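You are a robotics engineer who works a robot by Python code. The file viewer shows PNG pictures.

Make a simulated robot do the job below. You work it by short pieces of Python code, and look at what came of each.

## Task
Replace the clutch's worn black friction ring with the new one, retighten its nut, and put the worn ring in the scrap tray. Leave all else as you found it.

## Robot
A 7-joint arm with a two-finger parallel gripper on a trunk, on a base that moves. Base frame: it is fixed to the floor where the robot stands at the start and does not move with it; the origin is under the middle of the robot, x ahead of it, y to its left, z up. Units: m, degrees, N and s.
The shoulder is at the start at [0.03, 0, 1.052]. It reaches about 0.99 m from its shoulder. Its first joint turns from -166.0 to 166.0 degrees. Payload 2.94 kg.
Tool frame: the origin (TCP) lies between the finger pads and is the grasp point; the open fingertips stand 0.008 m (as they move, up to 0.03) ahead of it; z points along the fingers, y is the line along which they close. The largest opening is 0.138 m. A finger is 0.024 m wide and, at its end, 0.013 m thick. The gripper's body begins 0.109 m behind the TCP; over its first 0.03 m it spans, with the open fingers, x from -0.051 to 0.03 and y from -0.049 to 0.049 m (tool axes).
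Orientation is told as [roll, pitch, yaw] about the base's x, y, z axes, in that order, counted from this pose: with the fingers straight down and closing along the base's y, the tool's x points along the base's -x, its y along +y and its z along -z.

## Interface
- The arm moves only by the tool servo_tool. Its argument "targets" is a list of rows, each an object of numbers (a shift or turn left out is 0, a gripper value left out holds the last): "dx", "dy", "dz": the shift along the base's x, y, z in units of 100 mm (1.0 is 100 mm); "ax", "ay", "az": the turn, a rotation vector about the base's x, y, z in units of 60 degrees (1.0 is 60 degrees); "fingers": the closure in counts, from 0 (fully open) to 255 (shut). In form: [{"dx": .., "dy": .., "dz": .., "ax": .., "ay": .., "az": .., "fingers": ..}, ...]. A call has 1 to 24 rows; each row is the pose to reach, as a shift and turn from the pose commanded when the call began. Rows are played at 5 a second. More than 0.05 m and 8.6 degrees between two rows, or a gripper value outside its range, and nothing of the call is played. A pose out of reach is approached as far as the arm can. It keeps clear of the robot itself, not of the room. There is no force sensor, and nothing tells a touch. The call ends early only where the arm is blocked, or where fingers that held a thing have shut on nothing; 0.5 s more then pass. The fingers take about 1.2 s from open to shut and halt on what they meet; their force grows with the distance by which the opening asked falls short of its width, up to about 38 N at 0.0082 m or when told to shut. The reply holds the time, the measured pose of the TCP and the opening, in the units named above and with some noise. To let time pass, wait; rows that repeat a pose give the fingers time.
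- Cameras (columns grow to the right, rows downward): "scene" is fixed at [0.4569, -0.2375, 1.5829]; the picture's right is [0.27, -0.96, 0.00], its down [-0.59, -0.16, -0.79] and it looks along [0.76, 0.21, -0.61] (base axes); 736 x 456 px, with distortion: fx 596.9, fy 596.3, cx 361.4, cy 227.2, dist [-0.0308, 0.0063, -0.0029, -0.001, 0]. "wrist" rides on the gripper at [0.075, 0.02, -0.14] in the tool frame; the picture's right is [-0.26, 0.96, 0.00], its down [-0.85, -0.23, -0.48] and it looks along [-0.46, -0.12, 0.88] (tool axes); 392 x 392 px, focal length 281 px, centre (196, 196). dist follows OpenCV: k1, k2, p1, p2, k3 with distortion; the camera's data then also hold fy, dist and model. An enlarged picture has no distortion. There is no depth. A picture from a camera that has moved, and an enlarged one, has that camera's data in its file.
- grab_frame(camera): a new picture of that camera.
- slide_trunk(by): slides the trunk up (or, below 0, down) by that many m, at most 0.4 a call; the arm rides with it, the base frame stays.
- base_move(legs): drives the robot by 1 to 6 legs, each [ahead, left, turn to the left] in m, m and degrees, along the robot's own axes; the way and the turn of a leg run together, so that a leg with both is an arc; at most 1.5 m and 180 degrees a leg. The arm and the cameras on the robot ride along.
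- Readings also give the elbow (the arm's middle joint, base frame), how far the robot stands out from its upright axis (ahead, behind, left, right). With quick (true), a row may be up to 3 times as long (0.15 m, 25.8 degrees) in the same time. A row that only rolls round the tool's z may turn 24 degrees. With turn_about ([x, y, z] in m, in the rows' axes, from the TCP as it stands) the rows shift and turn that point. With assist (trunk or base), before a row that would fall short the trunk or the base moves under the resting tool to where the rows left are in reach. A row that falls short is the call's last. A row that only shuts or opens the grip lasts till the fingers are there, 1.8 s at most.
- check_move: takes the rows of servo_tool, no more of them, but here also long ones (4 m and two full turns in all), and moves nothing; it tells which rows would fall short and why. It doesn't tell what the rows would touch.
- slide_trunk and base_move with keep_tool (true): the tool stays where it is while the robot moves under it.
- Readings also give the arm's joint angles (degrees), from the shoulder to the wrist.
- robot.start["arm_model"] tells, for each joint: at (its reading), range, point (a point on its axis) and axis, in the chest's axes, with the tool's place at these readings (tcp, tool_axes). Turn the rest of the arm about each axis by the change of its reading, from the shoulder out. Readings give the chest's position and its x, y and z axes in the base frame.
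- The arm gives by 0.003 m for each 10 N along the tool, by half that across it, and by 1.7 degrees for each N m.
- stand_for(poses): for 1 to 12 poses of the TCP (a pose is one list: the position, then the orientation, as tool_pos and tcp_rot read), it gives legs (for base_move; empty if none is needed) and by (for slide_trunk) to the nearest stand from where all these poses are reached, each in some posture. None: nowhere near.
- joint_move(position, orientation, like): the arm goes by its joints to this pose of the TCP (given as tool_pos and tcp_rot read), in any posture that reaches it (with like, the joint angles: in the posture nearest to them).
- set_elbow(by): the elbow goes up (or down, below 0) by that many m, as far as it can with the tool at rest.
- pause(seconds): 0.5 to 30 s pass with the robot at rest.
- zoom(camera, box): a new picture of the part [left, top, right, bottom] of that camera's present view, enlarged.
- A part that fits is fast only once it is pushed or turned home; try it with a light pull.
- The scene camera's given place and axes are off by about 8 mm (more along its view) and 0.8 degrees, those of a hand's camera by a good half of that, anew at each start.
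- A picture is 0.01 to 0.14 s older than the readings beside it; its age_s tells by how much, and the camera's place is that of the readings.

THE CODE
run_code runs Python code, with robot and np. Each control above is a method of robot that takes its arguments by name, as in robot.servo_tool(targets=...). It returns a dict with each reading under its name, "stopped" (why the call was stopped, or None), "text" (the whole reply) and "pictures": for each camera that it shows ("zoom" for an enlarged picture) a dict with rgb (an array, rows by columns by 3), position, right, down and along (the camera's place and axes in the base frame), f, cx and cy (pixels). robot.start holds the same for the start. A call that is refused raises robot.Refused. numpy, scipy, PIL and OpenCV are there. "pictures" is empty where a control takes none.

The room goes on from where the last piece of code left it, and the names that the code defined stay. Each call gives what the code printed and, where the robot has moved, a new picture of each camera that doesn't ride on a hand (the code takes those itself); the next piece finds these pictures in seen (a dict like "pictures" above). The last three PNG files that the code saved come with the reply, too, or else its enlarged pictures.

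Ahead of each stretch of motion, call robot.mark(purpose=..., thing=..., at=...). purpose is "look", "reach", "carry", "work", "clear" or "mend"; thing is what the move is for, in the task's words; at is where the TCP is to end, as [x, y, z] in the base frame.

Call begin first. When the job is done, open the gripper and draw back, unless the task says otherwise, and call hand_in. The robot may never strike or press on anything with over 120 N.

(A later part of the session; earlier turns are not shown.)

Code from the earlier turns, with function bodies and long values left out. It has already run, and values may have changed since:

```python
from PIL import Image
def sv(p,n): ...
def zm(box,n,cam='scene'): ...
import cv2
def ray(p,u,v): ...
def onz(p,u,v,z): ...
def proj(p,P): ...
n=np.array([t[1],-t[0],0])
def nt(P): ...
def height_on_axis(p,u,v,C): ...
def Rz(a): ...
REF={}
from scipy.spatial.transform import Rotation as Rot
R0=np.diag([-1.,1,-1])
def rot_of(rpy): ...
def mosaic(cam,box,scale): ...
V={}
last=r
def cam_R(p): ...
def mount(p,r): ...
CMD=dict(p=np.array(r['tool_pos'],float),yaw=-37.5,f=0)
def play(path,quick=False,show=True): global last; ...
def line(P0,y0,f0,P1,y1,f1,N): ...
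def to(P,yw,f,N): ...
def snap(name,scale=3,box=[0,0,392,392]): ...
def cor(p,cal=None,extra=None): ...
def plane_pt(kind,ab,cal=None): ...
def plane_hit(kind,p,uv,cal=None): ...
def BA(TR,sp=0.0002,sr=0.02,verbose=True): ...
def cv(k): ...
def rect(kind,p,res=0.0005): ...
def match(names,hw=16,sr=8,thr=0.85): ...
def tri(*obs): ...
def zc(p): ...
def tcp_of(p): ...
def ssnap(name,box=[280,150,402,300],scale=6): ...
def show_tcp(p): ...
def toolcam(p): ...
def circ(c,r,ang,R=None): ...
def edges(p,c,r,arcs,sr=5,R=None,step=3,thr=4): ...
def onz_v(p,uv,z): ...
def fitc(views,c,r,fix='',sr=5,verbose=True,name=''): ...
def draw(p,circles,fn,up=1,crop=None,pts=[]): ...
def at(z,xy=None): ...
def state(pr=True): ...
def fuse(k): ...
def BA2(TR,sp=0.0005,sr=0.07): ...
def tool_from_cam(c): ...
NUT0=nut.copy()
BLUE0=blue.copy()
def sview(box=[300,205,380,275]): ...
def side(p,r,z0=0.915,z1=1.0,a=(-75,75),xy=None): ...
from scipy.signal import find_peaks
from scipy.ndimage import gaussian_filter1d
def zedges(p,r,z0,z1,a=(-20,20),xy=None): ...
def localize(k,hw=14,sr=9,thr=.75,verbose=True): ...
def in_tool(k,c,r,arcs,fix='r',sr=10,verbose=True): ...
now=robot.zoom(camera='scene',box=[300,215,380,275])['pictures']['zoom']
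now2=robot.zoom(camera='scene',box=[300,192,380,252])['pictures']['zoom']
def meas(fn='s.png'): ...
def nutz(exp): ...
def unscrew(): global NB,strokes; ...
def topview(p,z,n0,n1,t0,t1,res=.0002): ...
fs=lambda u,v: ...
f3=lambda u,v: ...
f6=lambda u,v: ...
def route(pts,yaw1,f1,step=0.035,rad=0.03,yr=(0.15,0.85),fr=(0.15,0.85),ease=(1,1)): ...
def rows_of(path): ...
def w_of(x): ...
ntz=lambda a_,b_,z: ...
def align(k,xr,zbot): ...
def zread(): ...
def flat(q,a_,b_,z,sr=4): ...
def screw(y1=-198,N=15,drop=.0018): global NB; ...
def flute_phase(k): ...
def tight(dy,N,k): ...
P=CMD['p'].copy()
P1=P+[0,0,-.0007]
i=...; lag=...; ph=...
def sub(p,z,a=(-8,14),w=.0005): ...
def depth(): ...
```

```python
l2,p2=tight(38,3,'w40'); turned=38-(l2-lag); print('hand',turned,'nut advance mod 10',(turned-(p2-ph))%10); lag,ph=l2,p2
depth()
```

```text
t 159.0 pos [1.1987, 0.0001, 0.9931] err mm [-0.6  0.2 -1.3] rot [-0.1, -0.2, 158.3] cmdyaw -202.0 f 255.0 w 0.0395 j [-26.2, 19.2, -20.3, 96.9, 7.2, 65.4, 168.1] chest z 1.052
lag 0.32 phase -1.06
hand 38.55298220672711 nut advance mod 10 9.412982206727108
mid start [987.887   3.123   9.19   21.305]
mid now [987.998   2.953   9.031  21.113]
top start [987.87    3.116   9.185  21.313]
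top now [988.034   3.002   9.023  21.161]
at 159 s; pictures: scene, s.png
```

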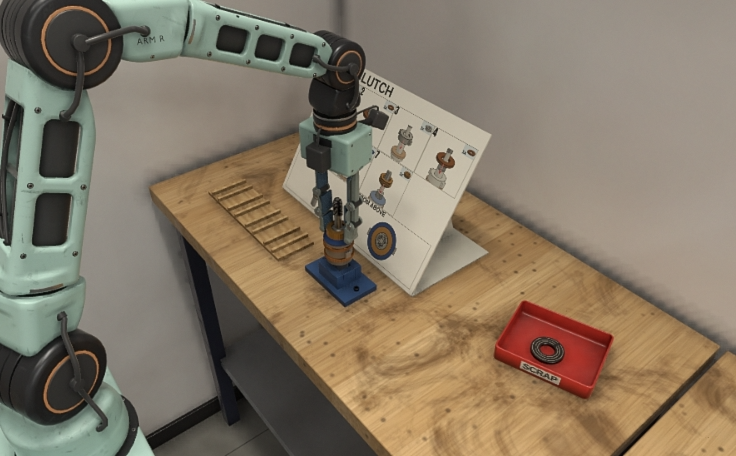

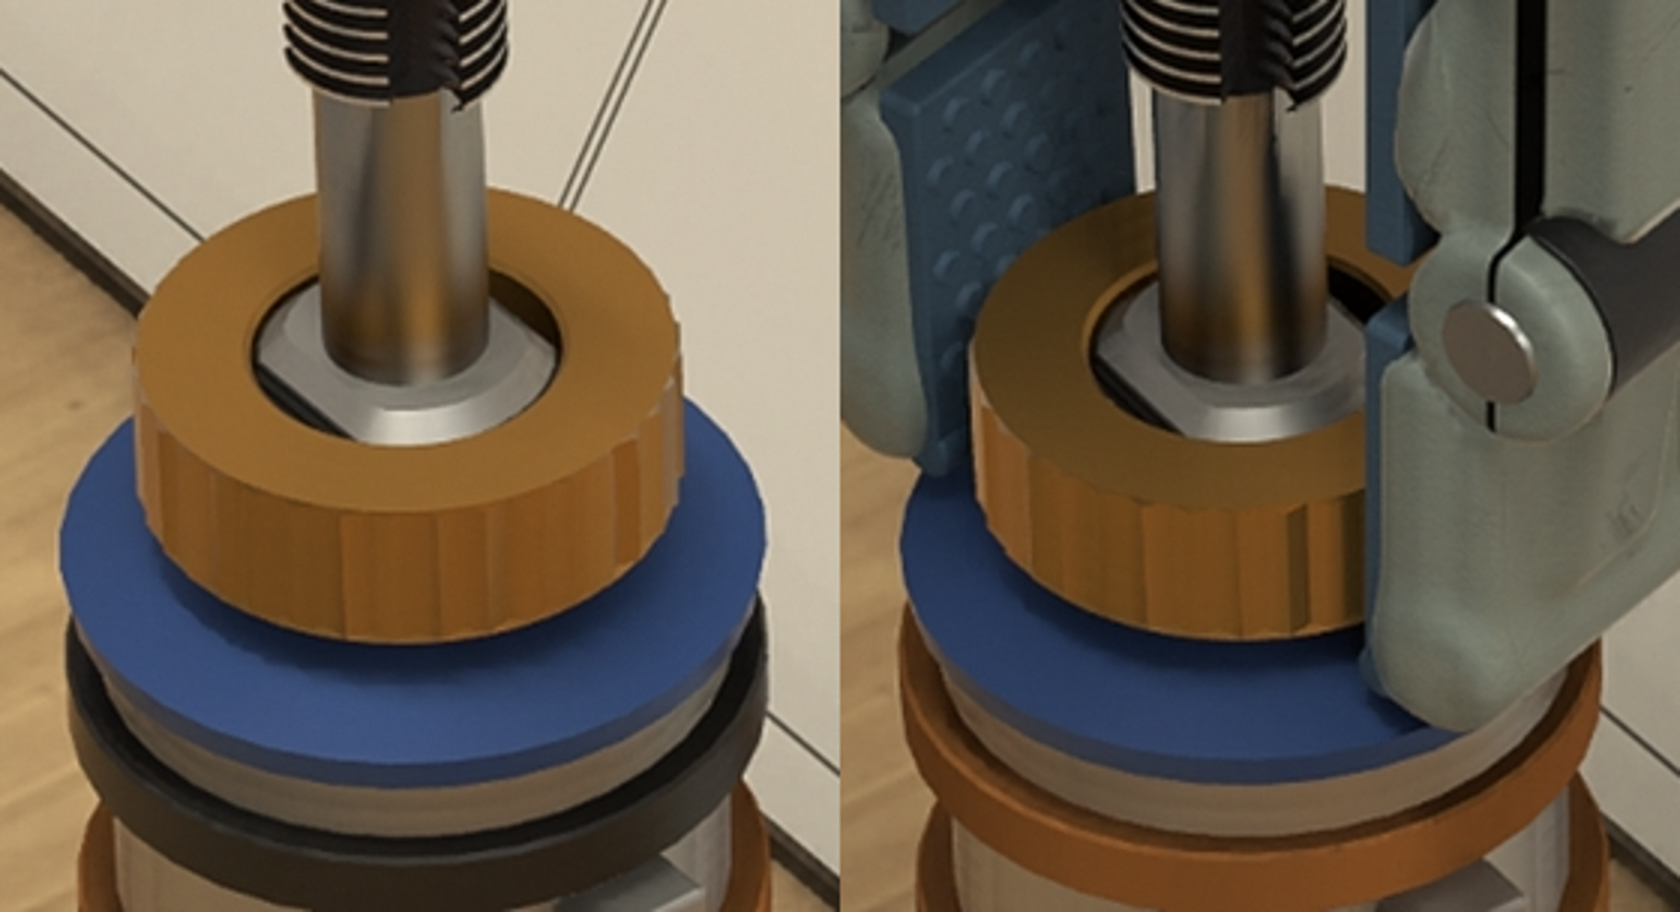

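```python
def polar(k):
    q=in_tool(k,None,0,0); x=in_tool(k,[0,0,-.0165],.0196,[(70,140),(220,290)],fix='r',sr=12,verbose=False)
    d=q['position']-x[:3]; a0=np.arctan2(d[1],d[0]); ang=np.radians(165)+np.radians(np.arange(-130,130,.25)); rr=np.arange(.0128,.0188,.00006)
    Rr,A_=np.meshgrid(rr,ang,indexing='ij'); uv=proj(q,np.stack([x[0]+Rr*np.cos(A_),x[1]+Rr*np.sin(A_),0*Rr+x[2]],-1)).astype(np.float32)
    g=np.log(cv2.remap(q['rgb'].astype(np.float32)[...,:2].mean(2),uv[...,0],uv[...,1],cv2.INTER_CUBIC).clip(0)+5)
    h=cv2.GaussianBlur(g,(0,0),1.8)-cv2.GaussianBlur(g,(0,0),7); h-=h.mean(1,keepdims=True); raw=h.copy()
    return h/np.sqrt(cv2.GaussianBlur(h*h,(0,0),12)+1e-9),raw
ks=['w5','w6','w7','w34','w35','w36','w37','w38','w39_0','w39_1','w39_2','w40']
PO={k:polar(k) for k in ks}
for a_,b_ in zip(ks[:-1],ks[1:]):
    A_,B_=PO[a_][0],PO[b_][0]; W_=A_.shape[1]; sh=np.arange(-800,801)
    cc=np.array([(A_[:,max(0,-s):W_-max(0,s)]*B_[:,max(0,s):W_-max(0,-s)]).sum()/np.sqrt(W_-abs(s)) for s in sh]); cc/=cc.std(); pk,_=find_peaks(cc); pk=pk[np.argsort(-cc[pk])[:3]]
    print(a_,b_,[(float(sh[i]*.25),round(float(cc[i]),1)) for i in pk])
Image.fromarray(np.vstack([np.clip(128+9000*PO[k][1],0,255) for k in ks]).astype('uint8')).save('w.png')
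snap('w40f'); localize('w40f'); V['w40']['extra']=V['w40f']['extra']; fuse('w40'); c=cv('w40'); s=sview()
fitc([(s,[(-150,15)]),(c,[(-130,130)])],NUT0[:3],NUT0[3],name='nut'); print(NUT0*1000)
fitc([(s,[(-110,15)]),(c,[(-70,50)])],BLUE0[:3]+[0,0,.0003],BLUE0[3],fix='r',sr=3,name='spring'); print(BLUE0*1000)
```

```text
w5 w6 [(186.25, 3.4), (20.25, 2.4), (177.5, 2.3)]
w6 w7 [(-29.0, 2.7), (-27.0, 2.5), (-18.5, 2.4)]
w7 w34 [(7.0, 3.9), (1.75, 3.2), (126.0, 2.4)]
w34 w35 [(-2.5, 2.7), (4.0, 2.7), (-0.25, 2.6)]
w35 w36 [(-0.5, 4.8), (-5.0, 3.0), (-164.5, 2.6)]
w36 w37 [(8.0, 4.1), (-8.5, 3.8), (-1.0, 3.6)]
w37 w38 [(-71.0, 3.7), (-48.0, 2.8), (-63.0, 2.5)]
w38 w39_0 [(6.5, 3.5), (16.0, 2.6), (-9.5, 2.6)]
w39_0 w39_1 [(8.5, 3.1), (-7.25, 3.0), (176.0, 2.0)]
w39_1 w39_2 [(8.0, 4.4), (-6.5, 3.6), (0.0, 3.0)]
w39_2 w40 [(-2.0, 3.1), (-23.25, 2.8), (-135.75, 2.6)]
w40f n 1046 med px 0.51 tcp [1200.07   -0.69  993.2 ] -cmd [ 0.75 -0.55 -1.2 ] tips-axis [0.76 0.03] [  0.11  -0.17 158.27]
nut [1199.74   -0.54  978.52   19.58] n 123 med 0.032
[1199.24149341   -0.73895048  978.69912696   19.61258054]
spring [1199.93   -0.67  960.39   25.89] n 67 med 0.048
[1199.25770408   -0.74585826  960.59011127   25.88881435]
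at 159 s; pictures: w.png
```

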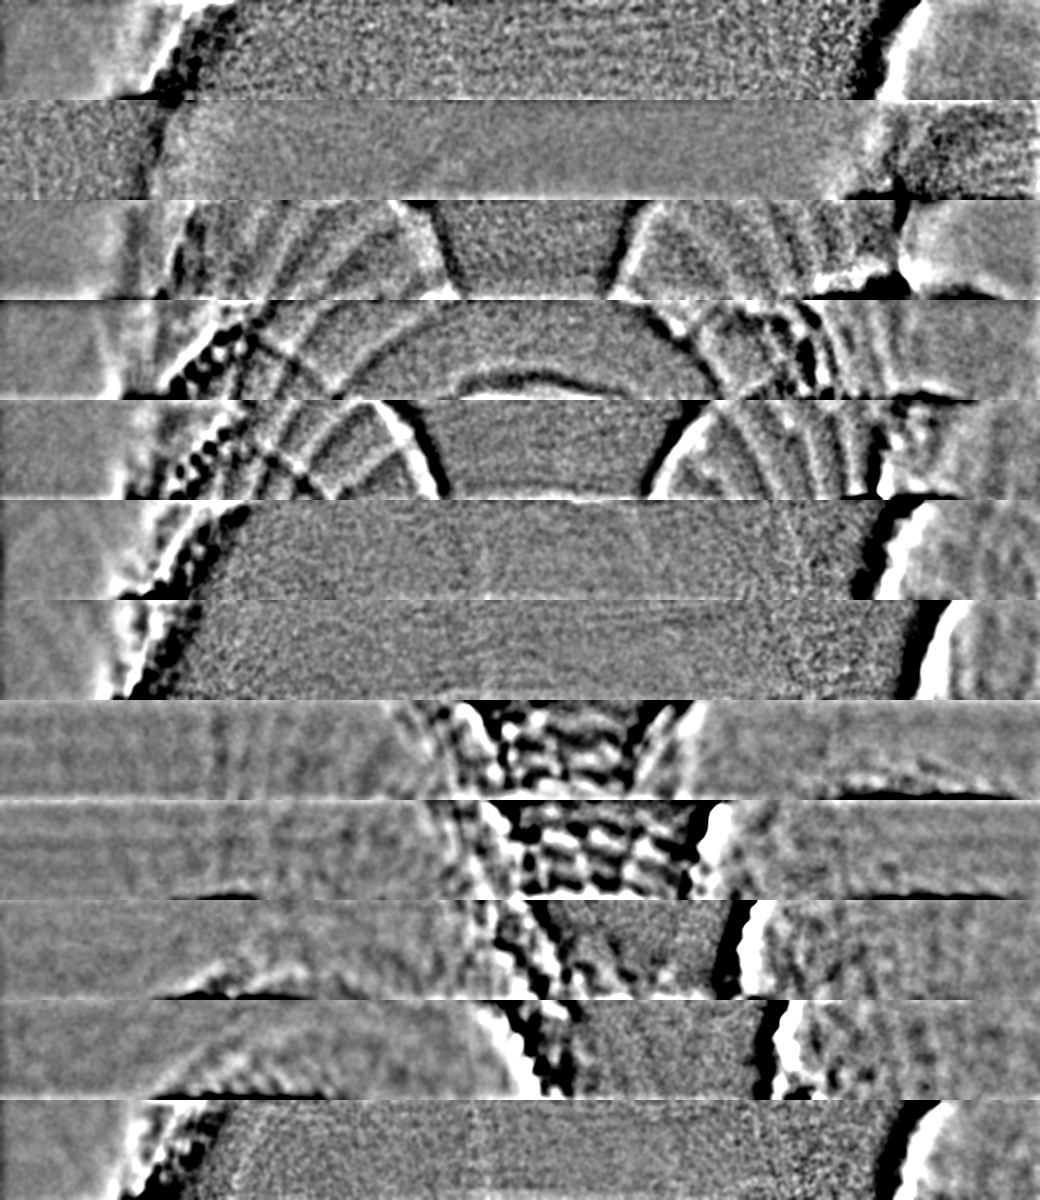

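```python
robot.mark(purpose='clear',thing="clutch's nut",at=[1.199,-0.001,0.994])
r=play([(CMD['p'],CMD['yaw'],160)])
snap('w41',6,[130,100,260,230]); print('phase',flute_phase('w41')); state()
depth()
ims=[]
for k in ['w4z','w5','w36','w37','w40','w41']:
    q=in_tool(k,None,0,0); x=in_tool(k,[-.002 if k=='w4z' else 0,0,-.016],.0196,[(-140,140)],fix='r',sr=12,verbose=False)
    yw=np.radians(V[k]['read']['tcp_rot'][2]-143.3)
    g=np.arange(-.0135,.0135,.00005); A_,B_=np.meshgrid(g,g,indexing='ij'); Pp=np.stack([A_,B_,0*A_],-1)@Rz(-yw).T+x[:3]; uv=proj(q,Pp).astype(np.float32)
    im=cv2.remap(q['rgb'],uv[...,0],uv[...,1],cv2.INTER_CUBIC); ims.append(im)
    def ed(pr): gg=np.linalg.norm(gaussian_filter1d(pr.astype(float),2,axis=0,order=1),axis=1); pk,_=find_peaks(gg,height=1.5); return [(round(float(g[i])*1000,2),round(float(gg[i]))) for i in pk if abs(g[i])>.006]
    print(k,(x*1000).round(2),'n:',ed(im[:200,260:280].mean(1)),' t:',ed(im[260:280].mean(0)))
Image.fromarray(np.vstack([np.hstack(ims[:3]),np.hstack(ims[3:])])).save('w.png')
```

```text
t 160.7 pos [1.2, -0.0001, 0.9939] err mm [ 0.7  0.  -0.5] rot [0.0, 0.0, 157.9] cmdyaw -202.0 f 160 w 0.051 j [-26.3, 19.2, -20.4, 96.8, 7.2, 65.5, 168.4] chest z 1.0521
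phase -0.55
true tcp [1199.35   -1.91  994.15] -cmd [ 0.03 -1.77 -0.25] tip-axis [-0.01 -1.13] rpy [  0.03  -0.27 157.95]
mid start [987.887   3.123   9.19   21.305]
mid now [988.044   2.968   8.941  21.141]
top start [987.87    3.116   9.185  21.313]
top now [988.069   2.995   8.98   21.166]
w4z [ -2.42   0.33 -17.09  19.6 ] n: [(-11.95, 6), (-11.55, 13), (-10.0, 2), (-9.6, 11), (-9.25, 24), (-8.9, 2), (-7.8, 2), (-7.05, 2), (-6.7, 19), (-6.45, 2)]  t: [(-11.8, 8), (-11.3, 11), (-10.7, 12), (-9.0, 3), (-6.1, 7), (6.15, 25), (8.75, 2), (9.05, 33), (9.35, 3), (10.85, 18), (11.25, 22), (11.55, 6), (11.85, 29), (12.1, 3)]
w5 [ -0.48  -0.08 -16.81  19.6 ] n: [(-11.9, 8), (-11.55, 10), (-10.5, 2), (-10.0, 2), (-9.55, 13), (-9.2, 28), (-8.9, 2), (-7.0, 2), (-6.7, 24), (-6.4, 3)]  t: [(-11.85, 8), (-11.2, 13), (-10.7, 12), (-10.4, 2), (-9.0, 4), (-6.1, 8), (6.15, 29), (6.4, 3), (8.7, 4), (9.0, 35), (9.35, 2), (10.9, 20), (11.25, 25), (11.55, 7), (11.85, 30), (12.1, 3)]
w36 [  0.4   -0.08 -16.68  19.6 ] n: [(-11.9, 6), (-11.55, 17), (-10.6, 2), (-10.15, 2), (-9.6, 14), (-9.25, 35), (-8.95, 2), (-7.05, 2), (-6.75, 25)]  t: [(-11.85, 11), (-11.3, 31), (-10.7, 13), (-9.0, 8), (-6.0, 6), (6.1, 19), (9.0, 40), (9.3, 2), (10.25, 2), (10.85, 24), (11.25, 25), (11.85, 30)]
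w37 [  0.33  -0.12 -16.8   19.6 ] n: [(-11.9, 7), (-11.55, 17), (-11.05, 2), (-10.2, 4), (-10.0, 2), (-9.6, 15), (-9.25, 38), (-9.0, 2), (-8.35, 2), (-7.4, 2), (-7.05, 2), (-6.8, 32), (-6.5, 2)]  t: [(-11.85, 11), (-11.25, 29), (-10.9, 4), (-10.6, 15), (-9.05, 7), (-6.2, 11), (6.2, 4), (9.0, 23), (10.95, 22), (11.3, 30), (11.95, 2)]
w40 [  0.51  -0.11 -15.23  19.6 ] n: [(-11.9, 8), (-11.55, 16), (-11.05, 2), (-10.85, 2), (-10.6, 2), (-10.15, 3), (-9.6, 12), (-9.3, 36), (-8.35, 2), (-7.45, 2), (-7.05, 2), (-6.75, 29)]  t: [(-11.85, 9), (-11.55, 2), (-11.25, 26), (-10.95, 4), (-10.6, 13), (-9.0, 5), (-6.1, 9), (6.05, 16), (9.0, 38), (9.3, 2), (10.9, 23), (11.3, 30), (11.85, 19)]
w41 [  0.67  -0.67 -16.11  19.6 ] n: [(-11.9, 10), (-11.55, 15), (-11.05, 2), (-10.85, 2), (-10.6, 2), (-10.15, 3), (-9.65, 12), (-9.3, 35), (-8.35, 2), (-7.4, 2), (-7.05, 2), (-6.8, 20), (-6.3, 3)]  t: [(-11.85, 9), (-11.25, 26), (-10.6, 14), (-9.0, 7), (-6.25, 2), (6.1, 15), (9.0, 29), (10.9, 22), (11.3, 24), (11.6, 3), (11.85, 27)]
at 161 s; pictures: scene, s.png, w.png
```

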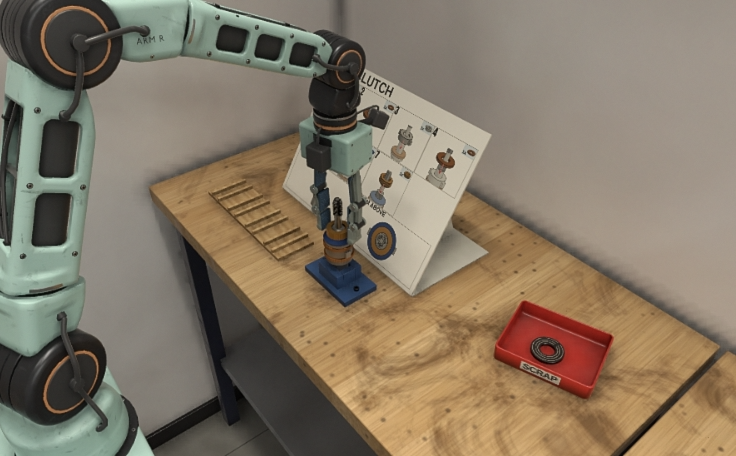

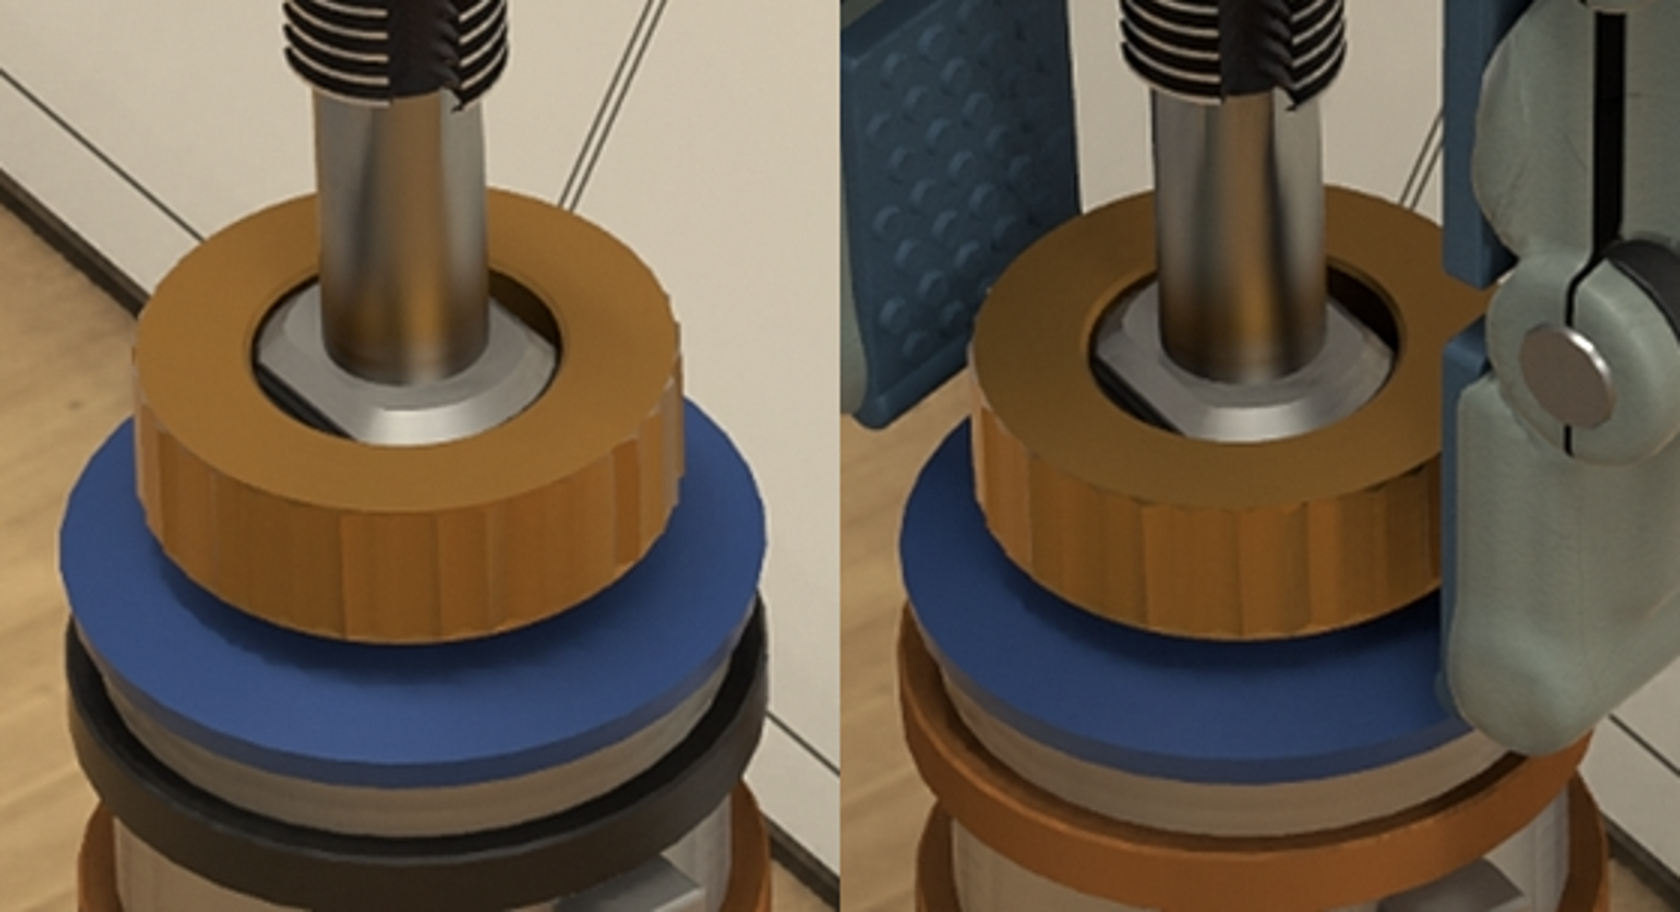

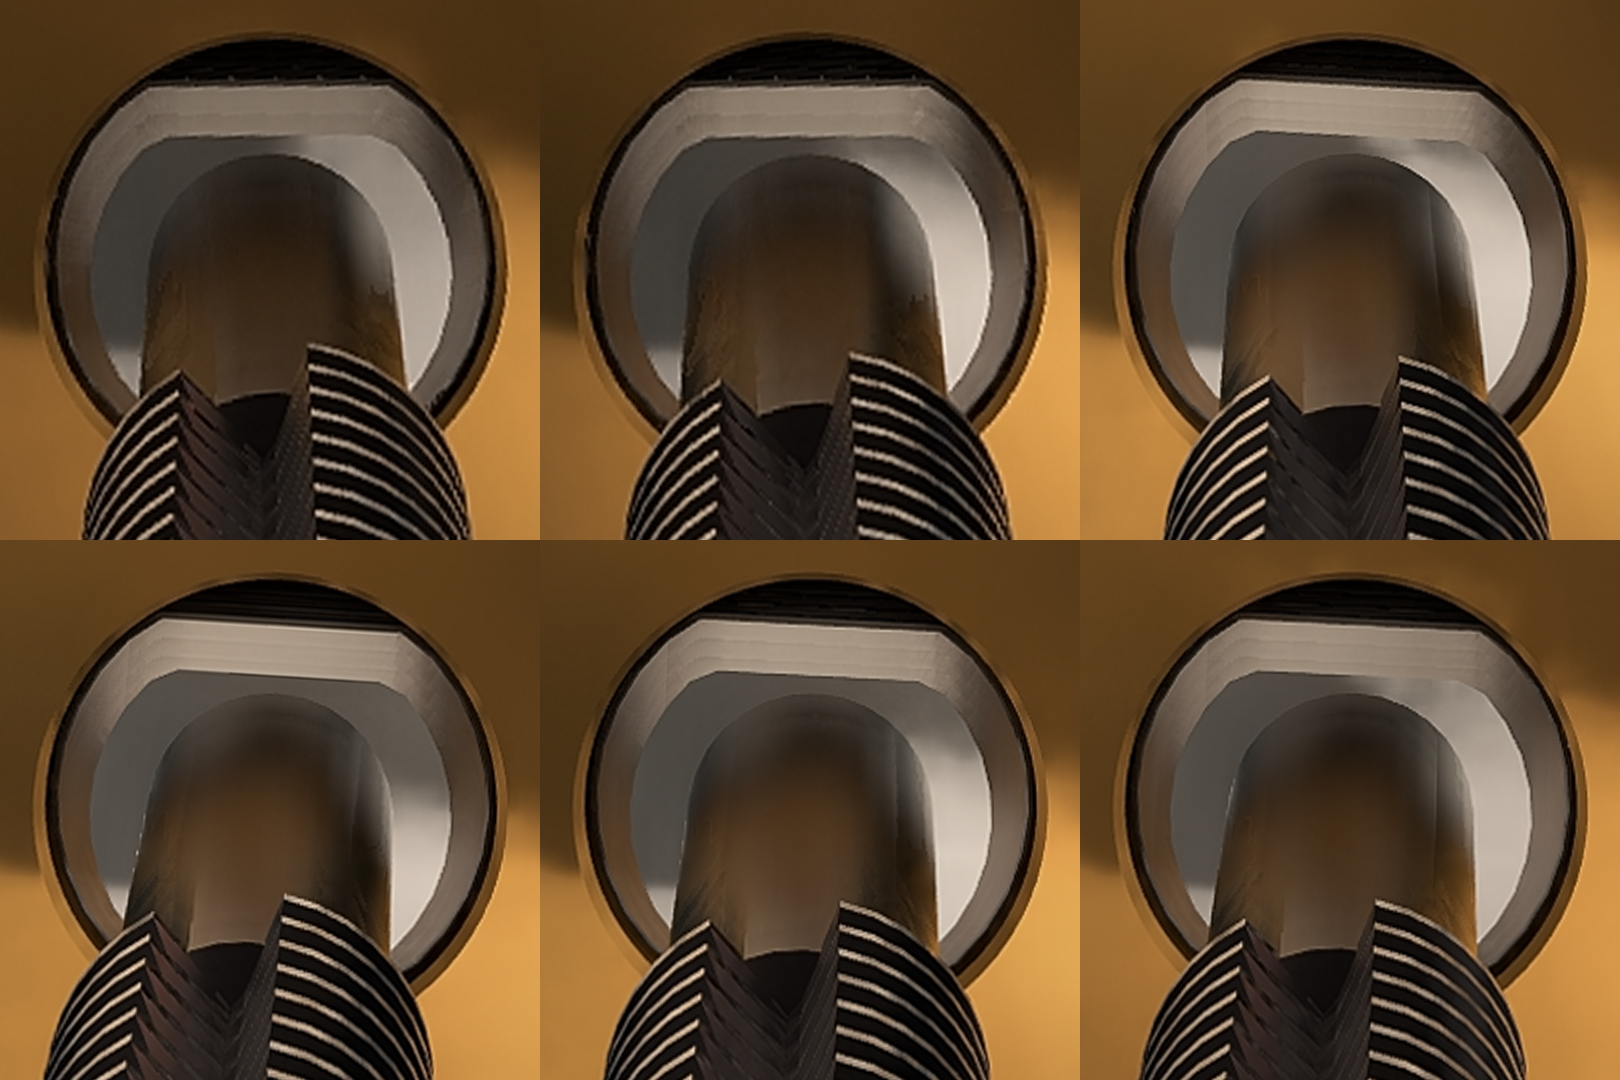

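```python
for nm,p in (('start',zc(REF['mid'])),('half-turn',zc(now)),('start',zc(REF['top'])),('half-turn',zc(now2)),('s3',cv('s3')),('s4',cv('s4')),('now',sview([300,215,380,275])),('now',sview([300,192,380,252]))):
    a_,b_,d_=sub(p,.9879),sub(p,.9849),sub(p,.9667)
    def sub2(z,a=(-20,10)):
        im,zs=side(p,.0259,z-.002,z+.002,a); g=np.linalg.norm(gaussian_filter1d(im.astype(float).mean(1),1.5,axis=0,order=1),axis=1); g[np.abs(zs-z)>.0006]=0; i=g.argmax()
        return (zs[i]-.0001*.5*(g[i-1]-g[i+1])/(g[i-1]-2*g[i]+g[i+1]))*1000
    print(nm,np.round([a_,a_-b_,a_-d_],3),np.round([sub2(z) for z in (.9608,.9585,.954,.952,.946)],2))
# polygon phase of the nut's bore and of the spring's rim, in world angle
def poly(k,c,r,arcs,Ns):
    q=in_tool(k,None,0,0); x=in_tool(k,c,r,arcs,fix='z',sr=4,verbose=False); uv=edges(q,x[:3],x[3],arcs,2,step=.5); W_=onz_v(q,uv,x[2])[:,:2]-x[:2]
    an=np.unwrap(np.arctan2(W_[:,1],W_[:,0])); rr=np.linalg.norm(W_,axis=1)*1000; rr=np.clip(rr-gaussian_filter1d(rr,30),-.12,.12); an=an+np.radians(V[k]['read']['tcp_rot'][2])
    F={N:(rr*np.exp(1j*N*an)).mean()*2 for N in Ns}; top=sorted(F,key=lambda N:-abs(F[N]))[:3]
    return [(N,round(abs(F[N]),3),round(np.degrees(np.angle(F[N]))/N,1)) for N in top]
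for k in ['w5','w6','w36','w37','w38','w39_0','w39_1','w39_2','w40','w41']:
    x=in_tool(k,[0,0,-.016],.0196,[(-140,140)],fix='r',sr=12,verbose=False)
    print(k,'bore',[tuple(map(float,e)) for e in poly(k,x[:3],.0115,[(-45,45)],range(16,66,4))],'spring',[tuple(map(float,e)) for e in poly(k,x[:3]-[0,0,.0181],.0259,[(-55,55)],range(16,66,4))][:1])
```

```text
start [987.887   3.123  21.305] [960.64 958.28 953.85 951.89 945.93]
half-turn [987.868   3.08   21.255] [960.69 958.34 953.96 951.96 946.01]
start [987.87    3.116  21.313] [960.62 958.24 953.81 951.85 946.46]
half-turn [987.855   3.069  21.255] [960.67 958.3  953.93 951.93 946.46]
s3 [987.937   3.166  21.403] [960.6  958.27 953.78 951.83 945.85]
s4 [987.905   3.176  21.381] [960.59 958.26 953.78 951.82 945.85]
now [988.047   2.971  21.143] [961.03 958.65 953.91 952.24 946.19]
now [988.071   2.997  21.168] [961.02 958.62 953.87 952.23 946.46]
w5 bore [(24.0, 0.01, 3.2), (20.0, 0.009, -3.2), (16.0, 0.009, -0.3)] spring [(36.0, 0.046, 4.0)]
w6 bore [(20.0, 0.03, 5.7), (16.0, 0.022, -0.5), (56.0, 0.014, -3.1)] spring [(36.0, 0.036, 2.9)]
w36 bore [(20.0, 0.006, -4.0), (44.0, 0.005, -3.6), (36.0, 0.004, 2.8)] spring [(36.0, 0.039, -2.1)]
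w37 bore [(36.0, 0.006, -4.7), (64.0, 0.004, -0.7), (24.0, 0.004, -4.4)] spring [(36.0, 0.03, -2.7)]
w38 bore [(20.0, 0.045, 1.6), (16.0, 0.036, 7.6), (28.0, 0.023, 1.2)] spring [(36.0, 0.042, -1.6)]
w39_0 bore [(20.0, 0.049, -2.1), (24.0, 0.035, -4.0), (28.0, 0.024, -6.3)] spring [(36.0, 0.029, -2.4)]
w39_1 bore [(24.0, 0.042, -0.7), (16.0, 0.04, -0.7), (36.0, 0.028, -4.0)] spring [(36.0, 0.036, -2.2)]
w39_2 bore [(16.0, 0.041, -6.8), (24.0, 0.04, -5.3), (32.0, 0.031, 4.2)] spring [(36.0, 0.039, -2.7)]
w40 bore [(20.0, 0.004, -3.2), (36.0, 0.004, 3.8), (60.0, 0.004, 1.8)] spring [(36.0, 0.041, -2.4)]
w41 bore [(52.0, 0.004, 0.8), (64.0, 0.003, -1.0), (20.0, 0.003, -3.4)] spring [(36.0, 0.041, -2.4)]
at 161 s; pictures: 1029_zoom.png, 1030_zoom.png
```

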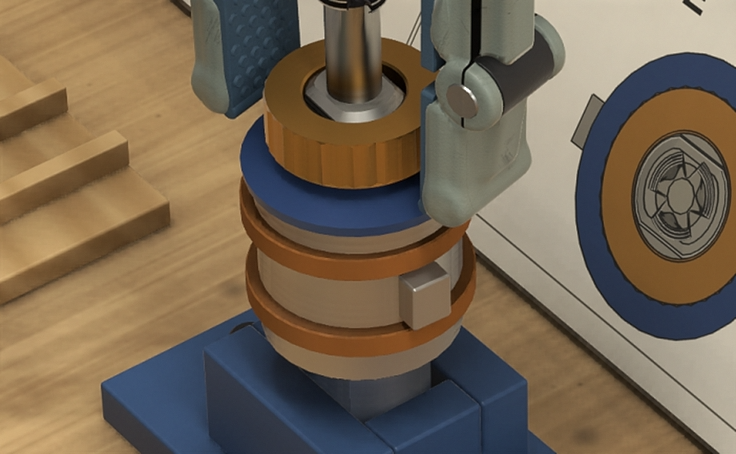

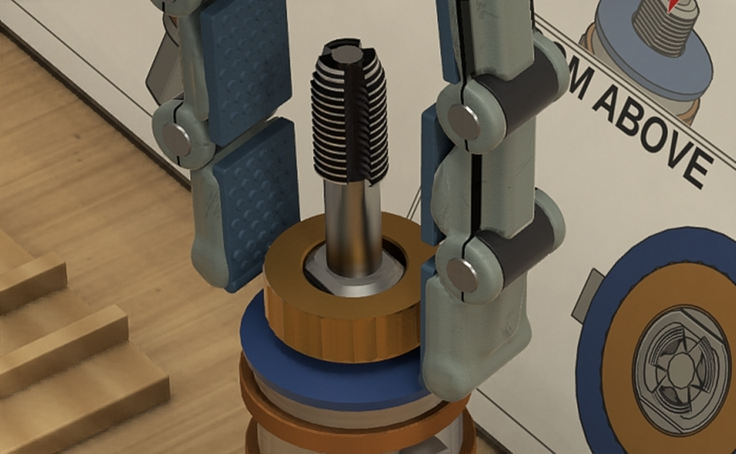

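```python
robot.mark(purpose='work',thing="clutch's nut",at=[1.199,-0.001,0.994])
P=CMD['p'].copy()
r=play(line(P,-202,160,P,-116,160,4)+[(P,-116,255)])
snap('w42',6,[130,100,260,230]); ph=flute_phase('w42'); print('phase',ph); lag=(last['tcp_rot'][2]-CMD['yaw']+180)%360-180
adv=[]
for i in range(8):
    l2,p2=tight(7,1,'w43_%d'%i); turned=7-(l2-lag); slip=(p2-ph+1.5)%10-1.5
    print('hand',round(turned,1),'slip',round(slip,1),'nut',round(turned-slip,1)); lag,ph=l2,p2; adv.append(turned-slip)
    if i>=3 and sum(adv[-3:])<1.2: break
depth()
```

```text
t 162.8 pos [1.1995, -0.0014, 0.9968] err mm [ 0.2 -1.3  2.4] rot [-0.2, -0.1, -116.2] cmdyaw -116 f 255 w 0.0388 j [-15.4, 18.3, -6.9, 96.7, 2.3, 65.3, 86.4] chest z 1.0521
phase 3.65
t 163.4 pos [1.1998, -0.0015, 0.9943] err mm [ 0.5 -1.4 -0.1] rot [-0.1, -0.2, -121.5] cmdyaw -123.0 f 255.0 w 0.0388 j [-16.1, 18.3, -7.8, 96.8, 2.5, 65.3, 91.5] chest z 1.052
lag 1.56 phase -1.88
hand 5.2 slip 4.5 nut 0.8
t 163.9 pos [1.2004, -0.0001, 0.9943] err mm [ 1.1  0.  -0.1] rot [0.1, 0.0, -129.0] cmdyaw -130.0 f 255.0 w 0.0397 j [-17.1, 18.1, -8.9, 97.1, 3.1, 64.9, 98.8] chest z 1.0521
lag 1.0 phase -4.37
hand 7.6 slip 7.5 nut 0.1
t 164.5 pos [1.2001, -0.0008, 0.9938] err mm [ 0.8 -0.7 -0.6] rot [-0.1, 0.0, -136.3] cmdyaw -137.0 f 255.0 w 0.0397 j [-18.0, 18.3, -10.1, 97.0, 3.5, 65.1, 105.8] chest z 1.052
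lag 0.71 phase 2.77
hand 7.3 slip 7.1 nut 0.2
t 165.6 pos [1.1995, 0.0002, 0.9934] err mm [ 0.2  0.3 -1. ] rot [-0.1, -0.1, -143.9] cmdyaw -144.0 f 255.0 w 0.0393 j [-19.0, 18.3, -11.3, 97.1, 3.8, 65.0, 113.1] chest z 1.052
lag 0.12 phase 0.98
hand 7.6 slip 8.2 nut -0.6
mid start [987.887   3.123   9.19   21.305]
mid now [988.112   2.982   9.03   21.16 ]
top start [987.87    3.116   9.185  21.313]
top now [988.121   2.976   8.962  21.168]
at 166 s; pictures: scene, s.png
```

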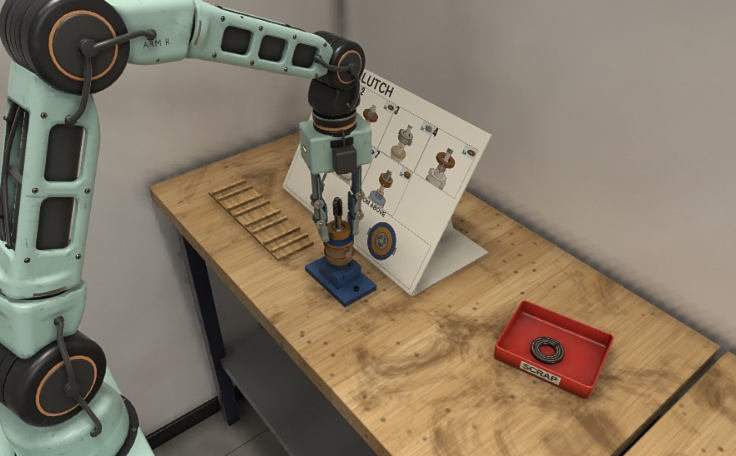

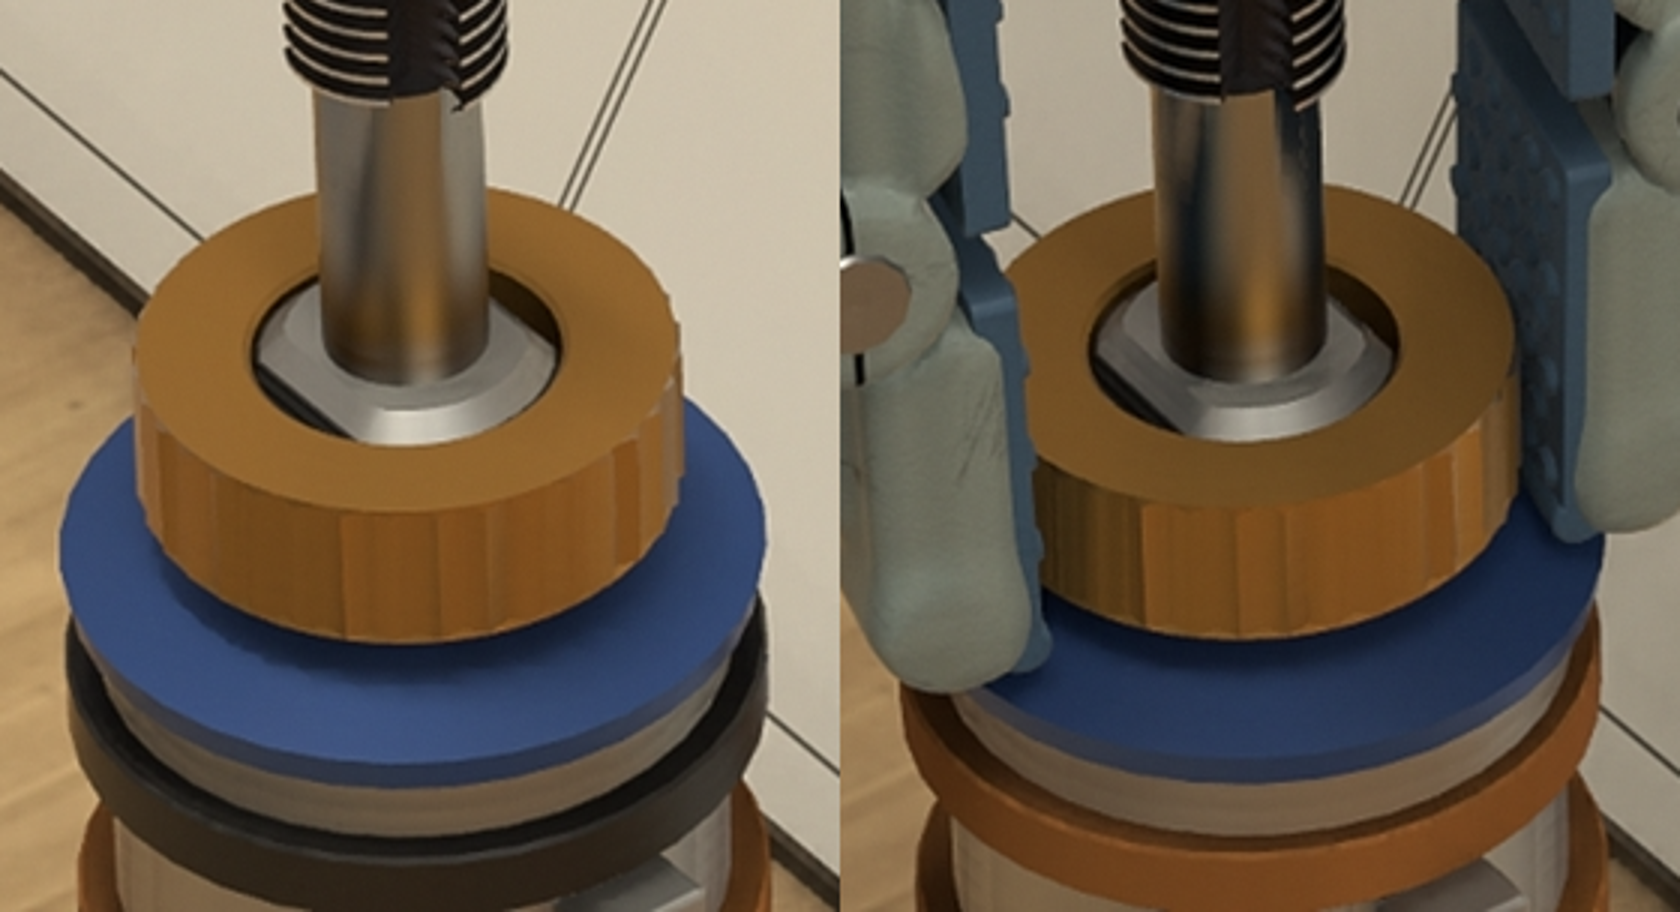

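```python
l2,p2=tight(47,2,'w44'); turned=47-(l2-lag); print('hand',turned,'nut advance mod 10',(turned-(p2-ph)+2)%10-2); lag,ph=l2,p2
depth()
```

```text
t 166.6 pos [1.1995, 0.0002, 0.9933] err mm [ 0.2  0.3 -1.1] rot [-0.2, 0.1, 169.6] cmdyaw -191.0 f 255.0 w 0.0395 j [-24.9, 18.8, -18.7, 97.0, 6.8, 65.2, 157.2] chest z 1.0521
lag 0.6 phase -3.14
hand 46.515024632441055 nut advance mod 10 0.635024632441052
mid start [987.887   3.123   9.19   21.305]
mid now [988.101   2.975   9.003  21.149]
top start [987.87    3.116   9.185  21.313]
top now [988.125   2.991   9.059  21.162]
at 167 s; pictures: scene, s.png
```

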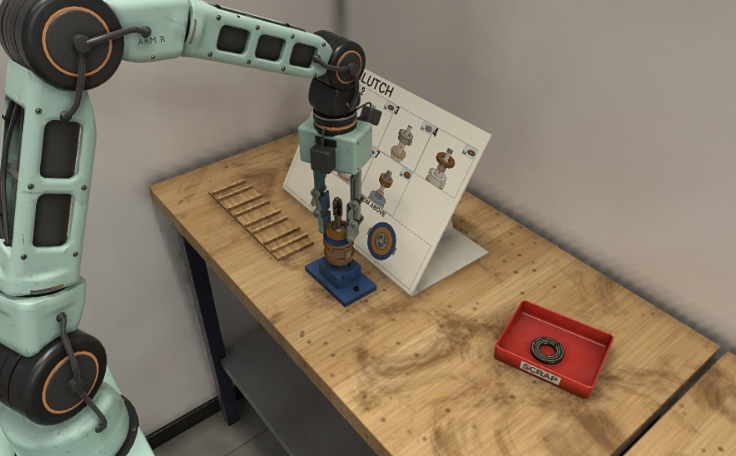

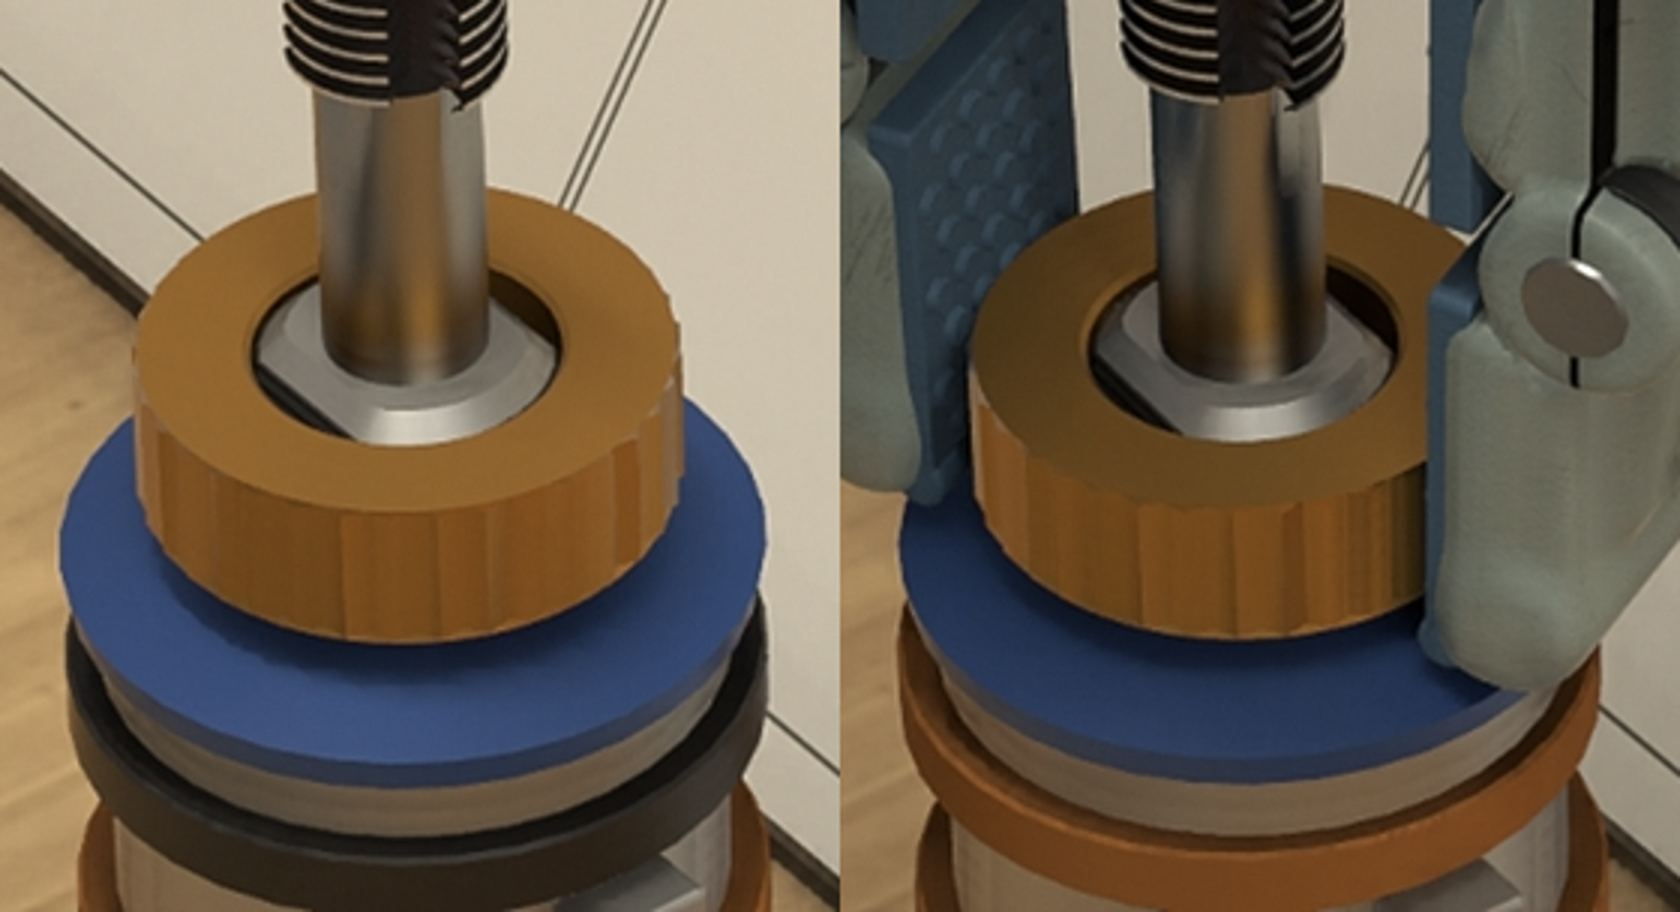

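```python
P=CMD['p'].copy(); up=P.copy(); up[2]=1.11; end=up-0.10*n+[0,0,.05]
robot.mark(purpose='clear',thing="clutch's nut",at=end.round(3).tolist())
f0=CMD['f']; CMD['f']=150; path=route([up,end],CMD['yaw'],0,step=.045,fr=(.05,.8)); CMD['f']=f0
r=play([(P,CMD['yaw'],150)]+path)
z={k:robot.zoom(camera='scene',box=b)['pictures']['zoom'] for k,b in dict(mid=[300,215,380,275],low=[295,245,385,310],rack2=[240,205,320,265],tray=[485,290,625,400]).items()}
depth()
Image.fromarray(np.vstack([np.hstack([REF[k]['rgb'],z[k]['rgb']]) for k in z])).save('s.png')
```

```text
t 169.8 pos [1.1212, 0.0591, 1.1597] err mm [ 2.  -0.6 -0.3] rot [0.1, 0.0, 169.1] cmdyaw -191.0 f 0.0 w 0.1376 j [-29.8, -1.3, -17.0, 93.7, -0.5, 87.4, 166.3] chest z 1.0521
mid start [987.887   3.123   9.19   21.305]
mid now [988.025   2.975   9.057  21.166]
top start [987.87    3.116   9.185  21.313]
top now [988.054   3.017   9.061  21.205]
at 170 s; pictures: scene, s.png
```

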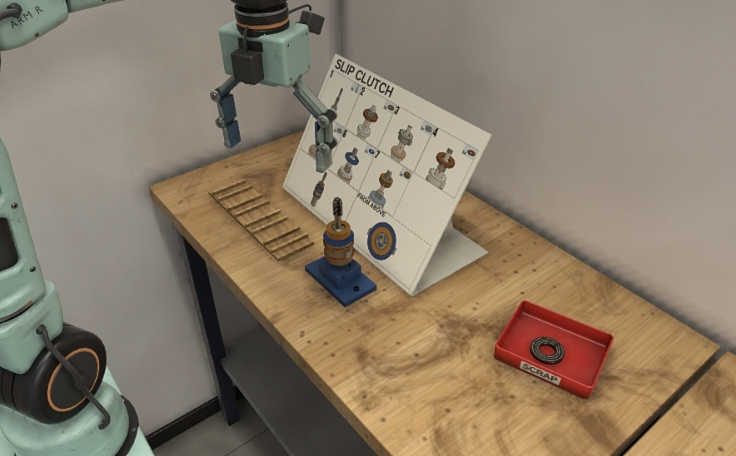

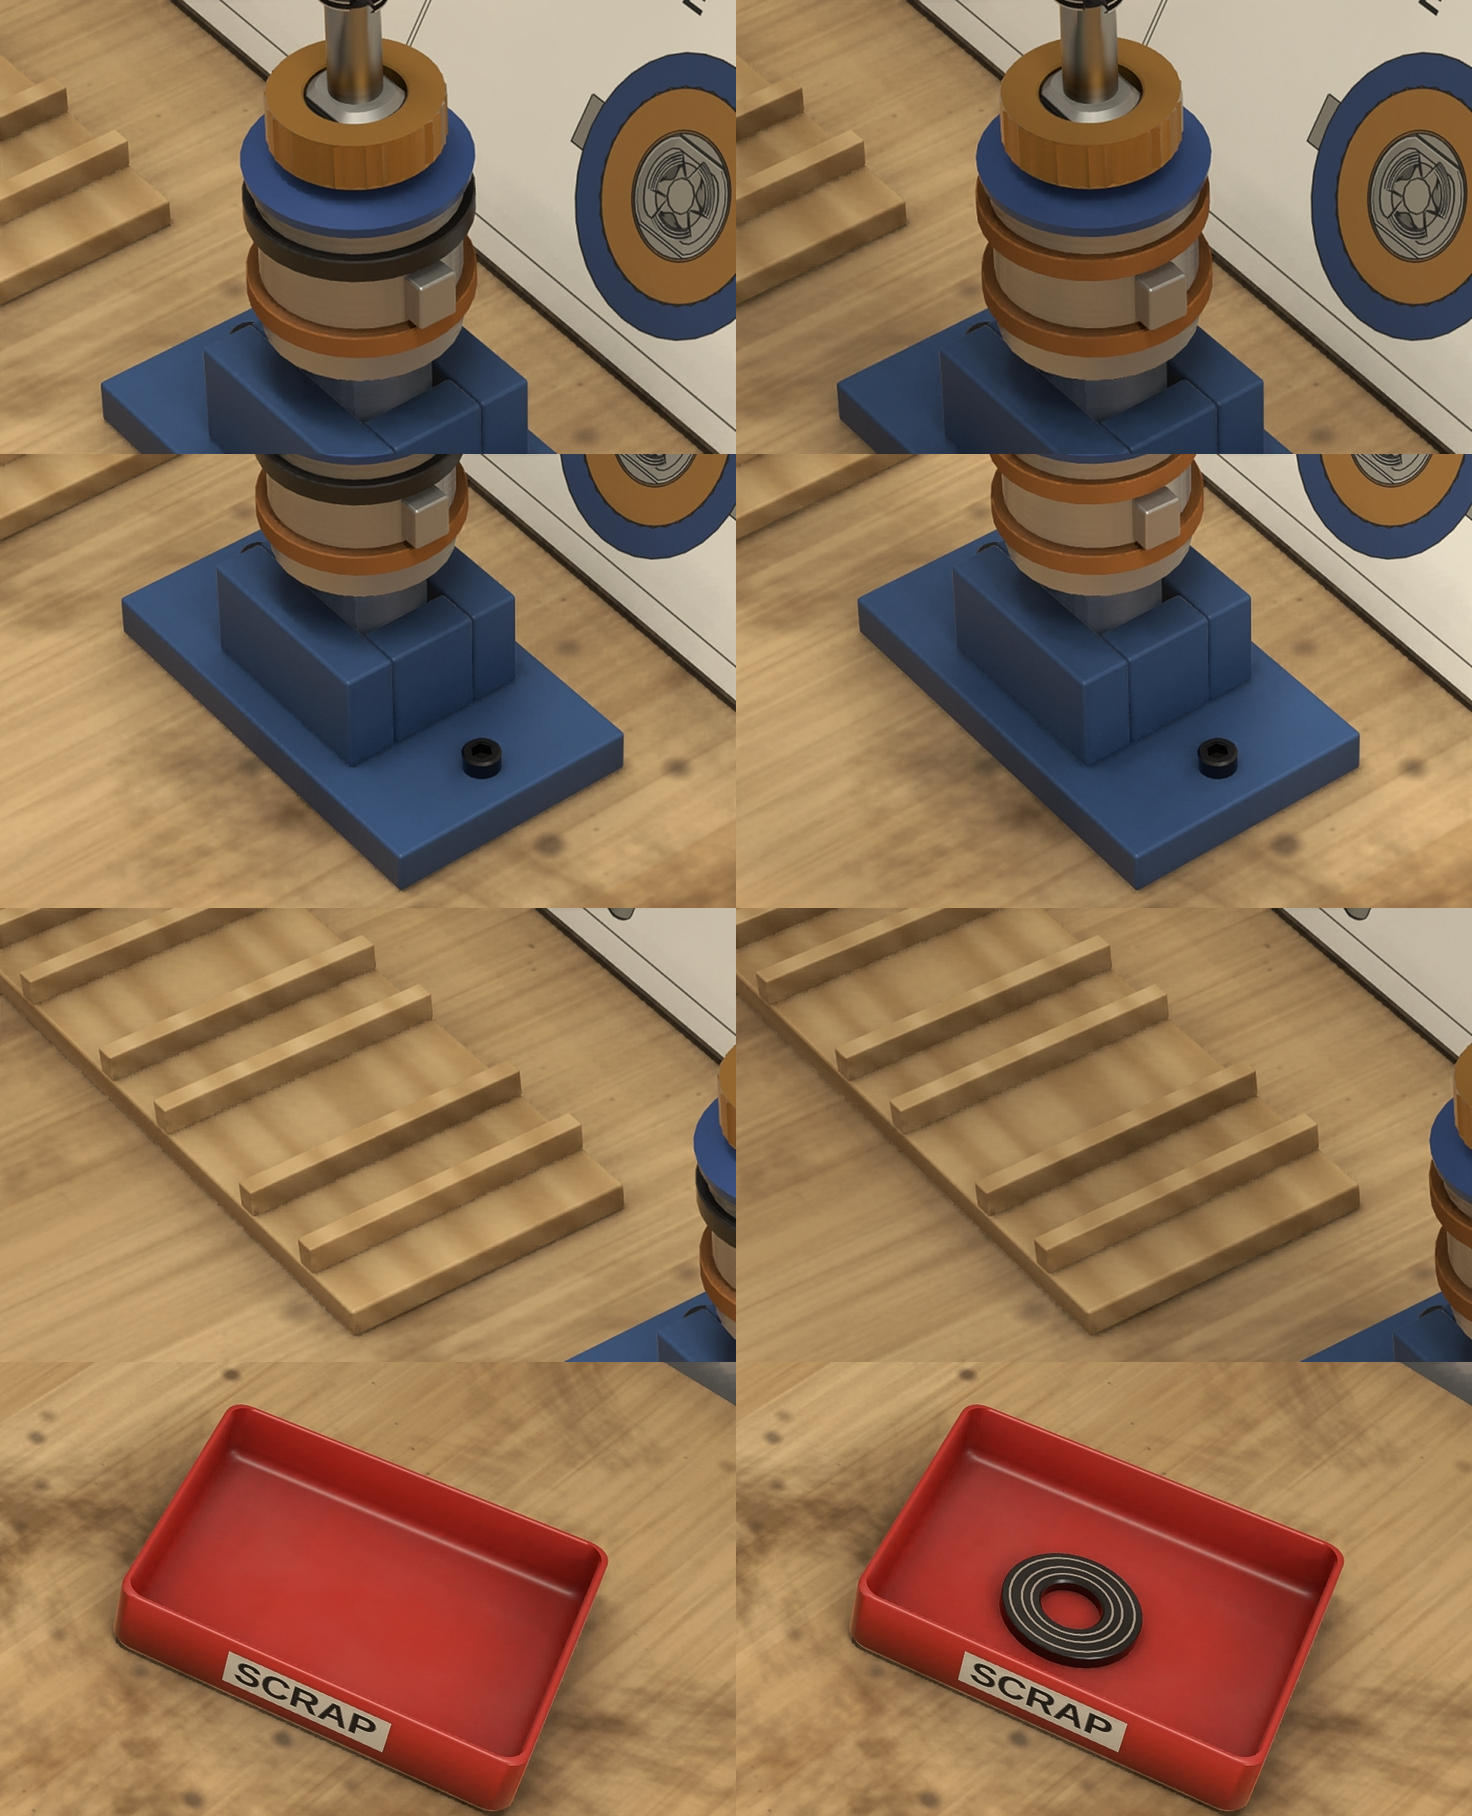

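Request:
hand_in()

```text
Handed in.
```

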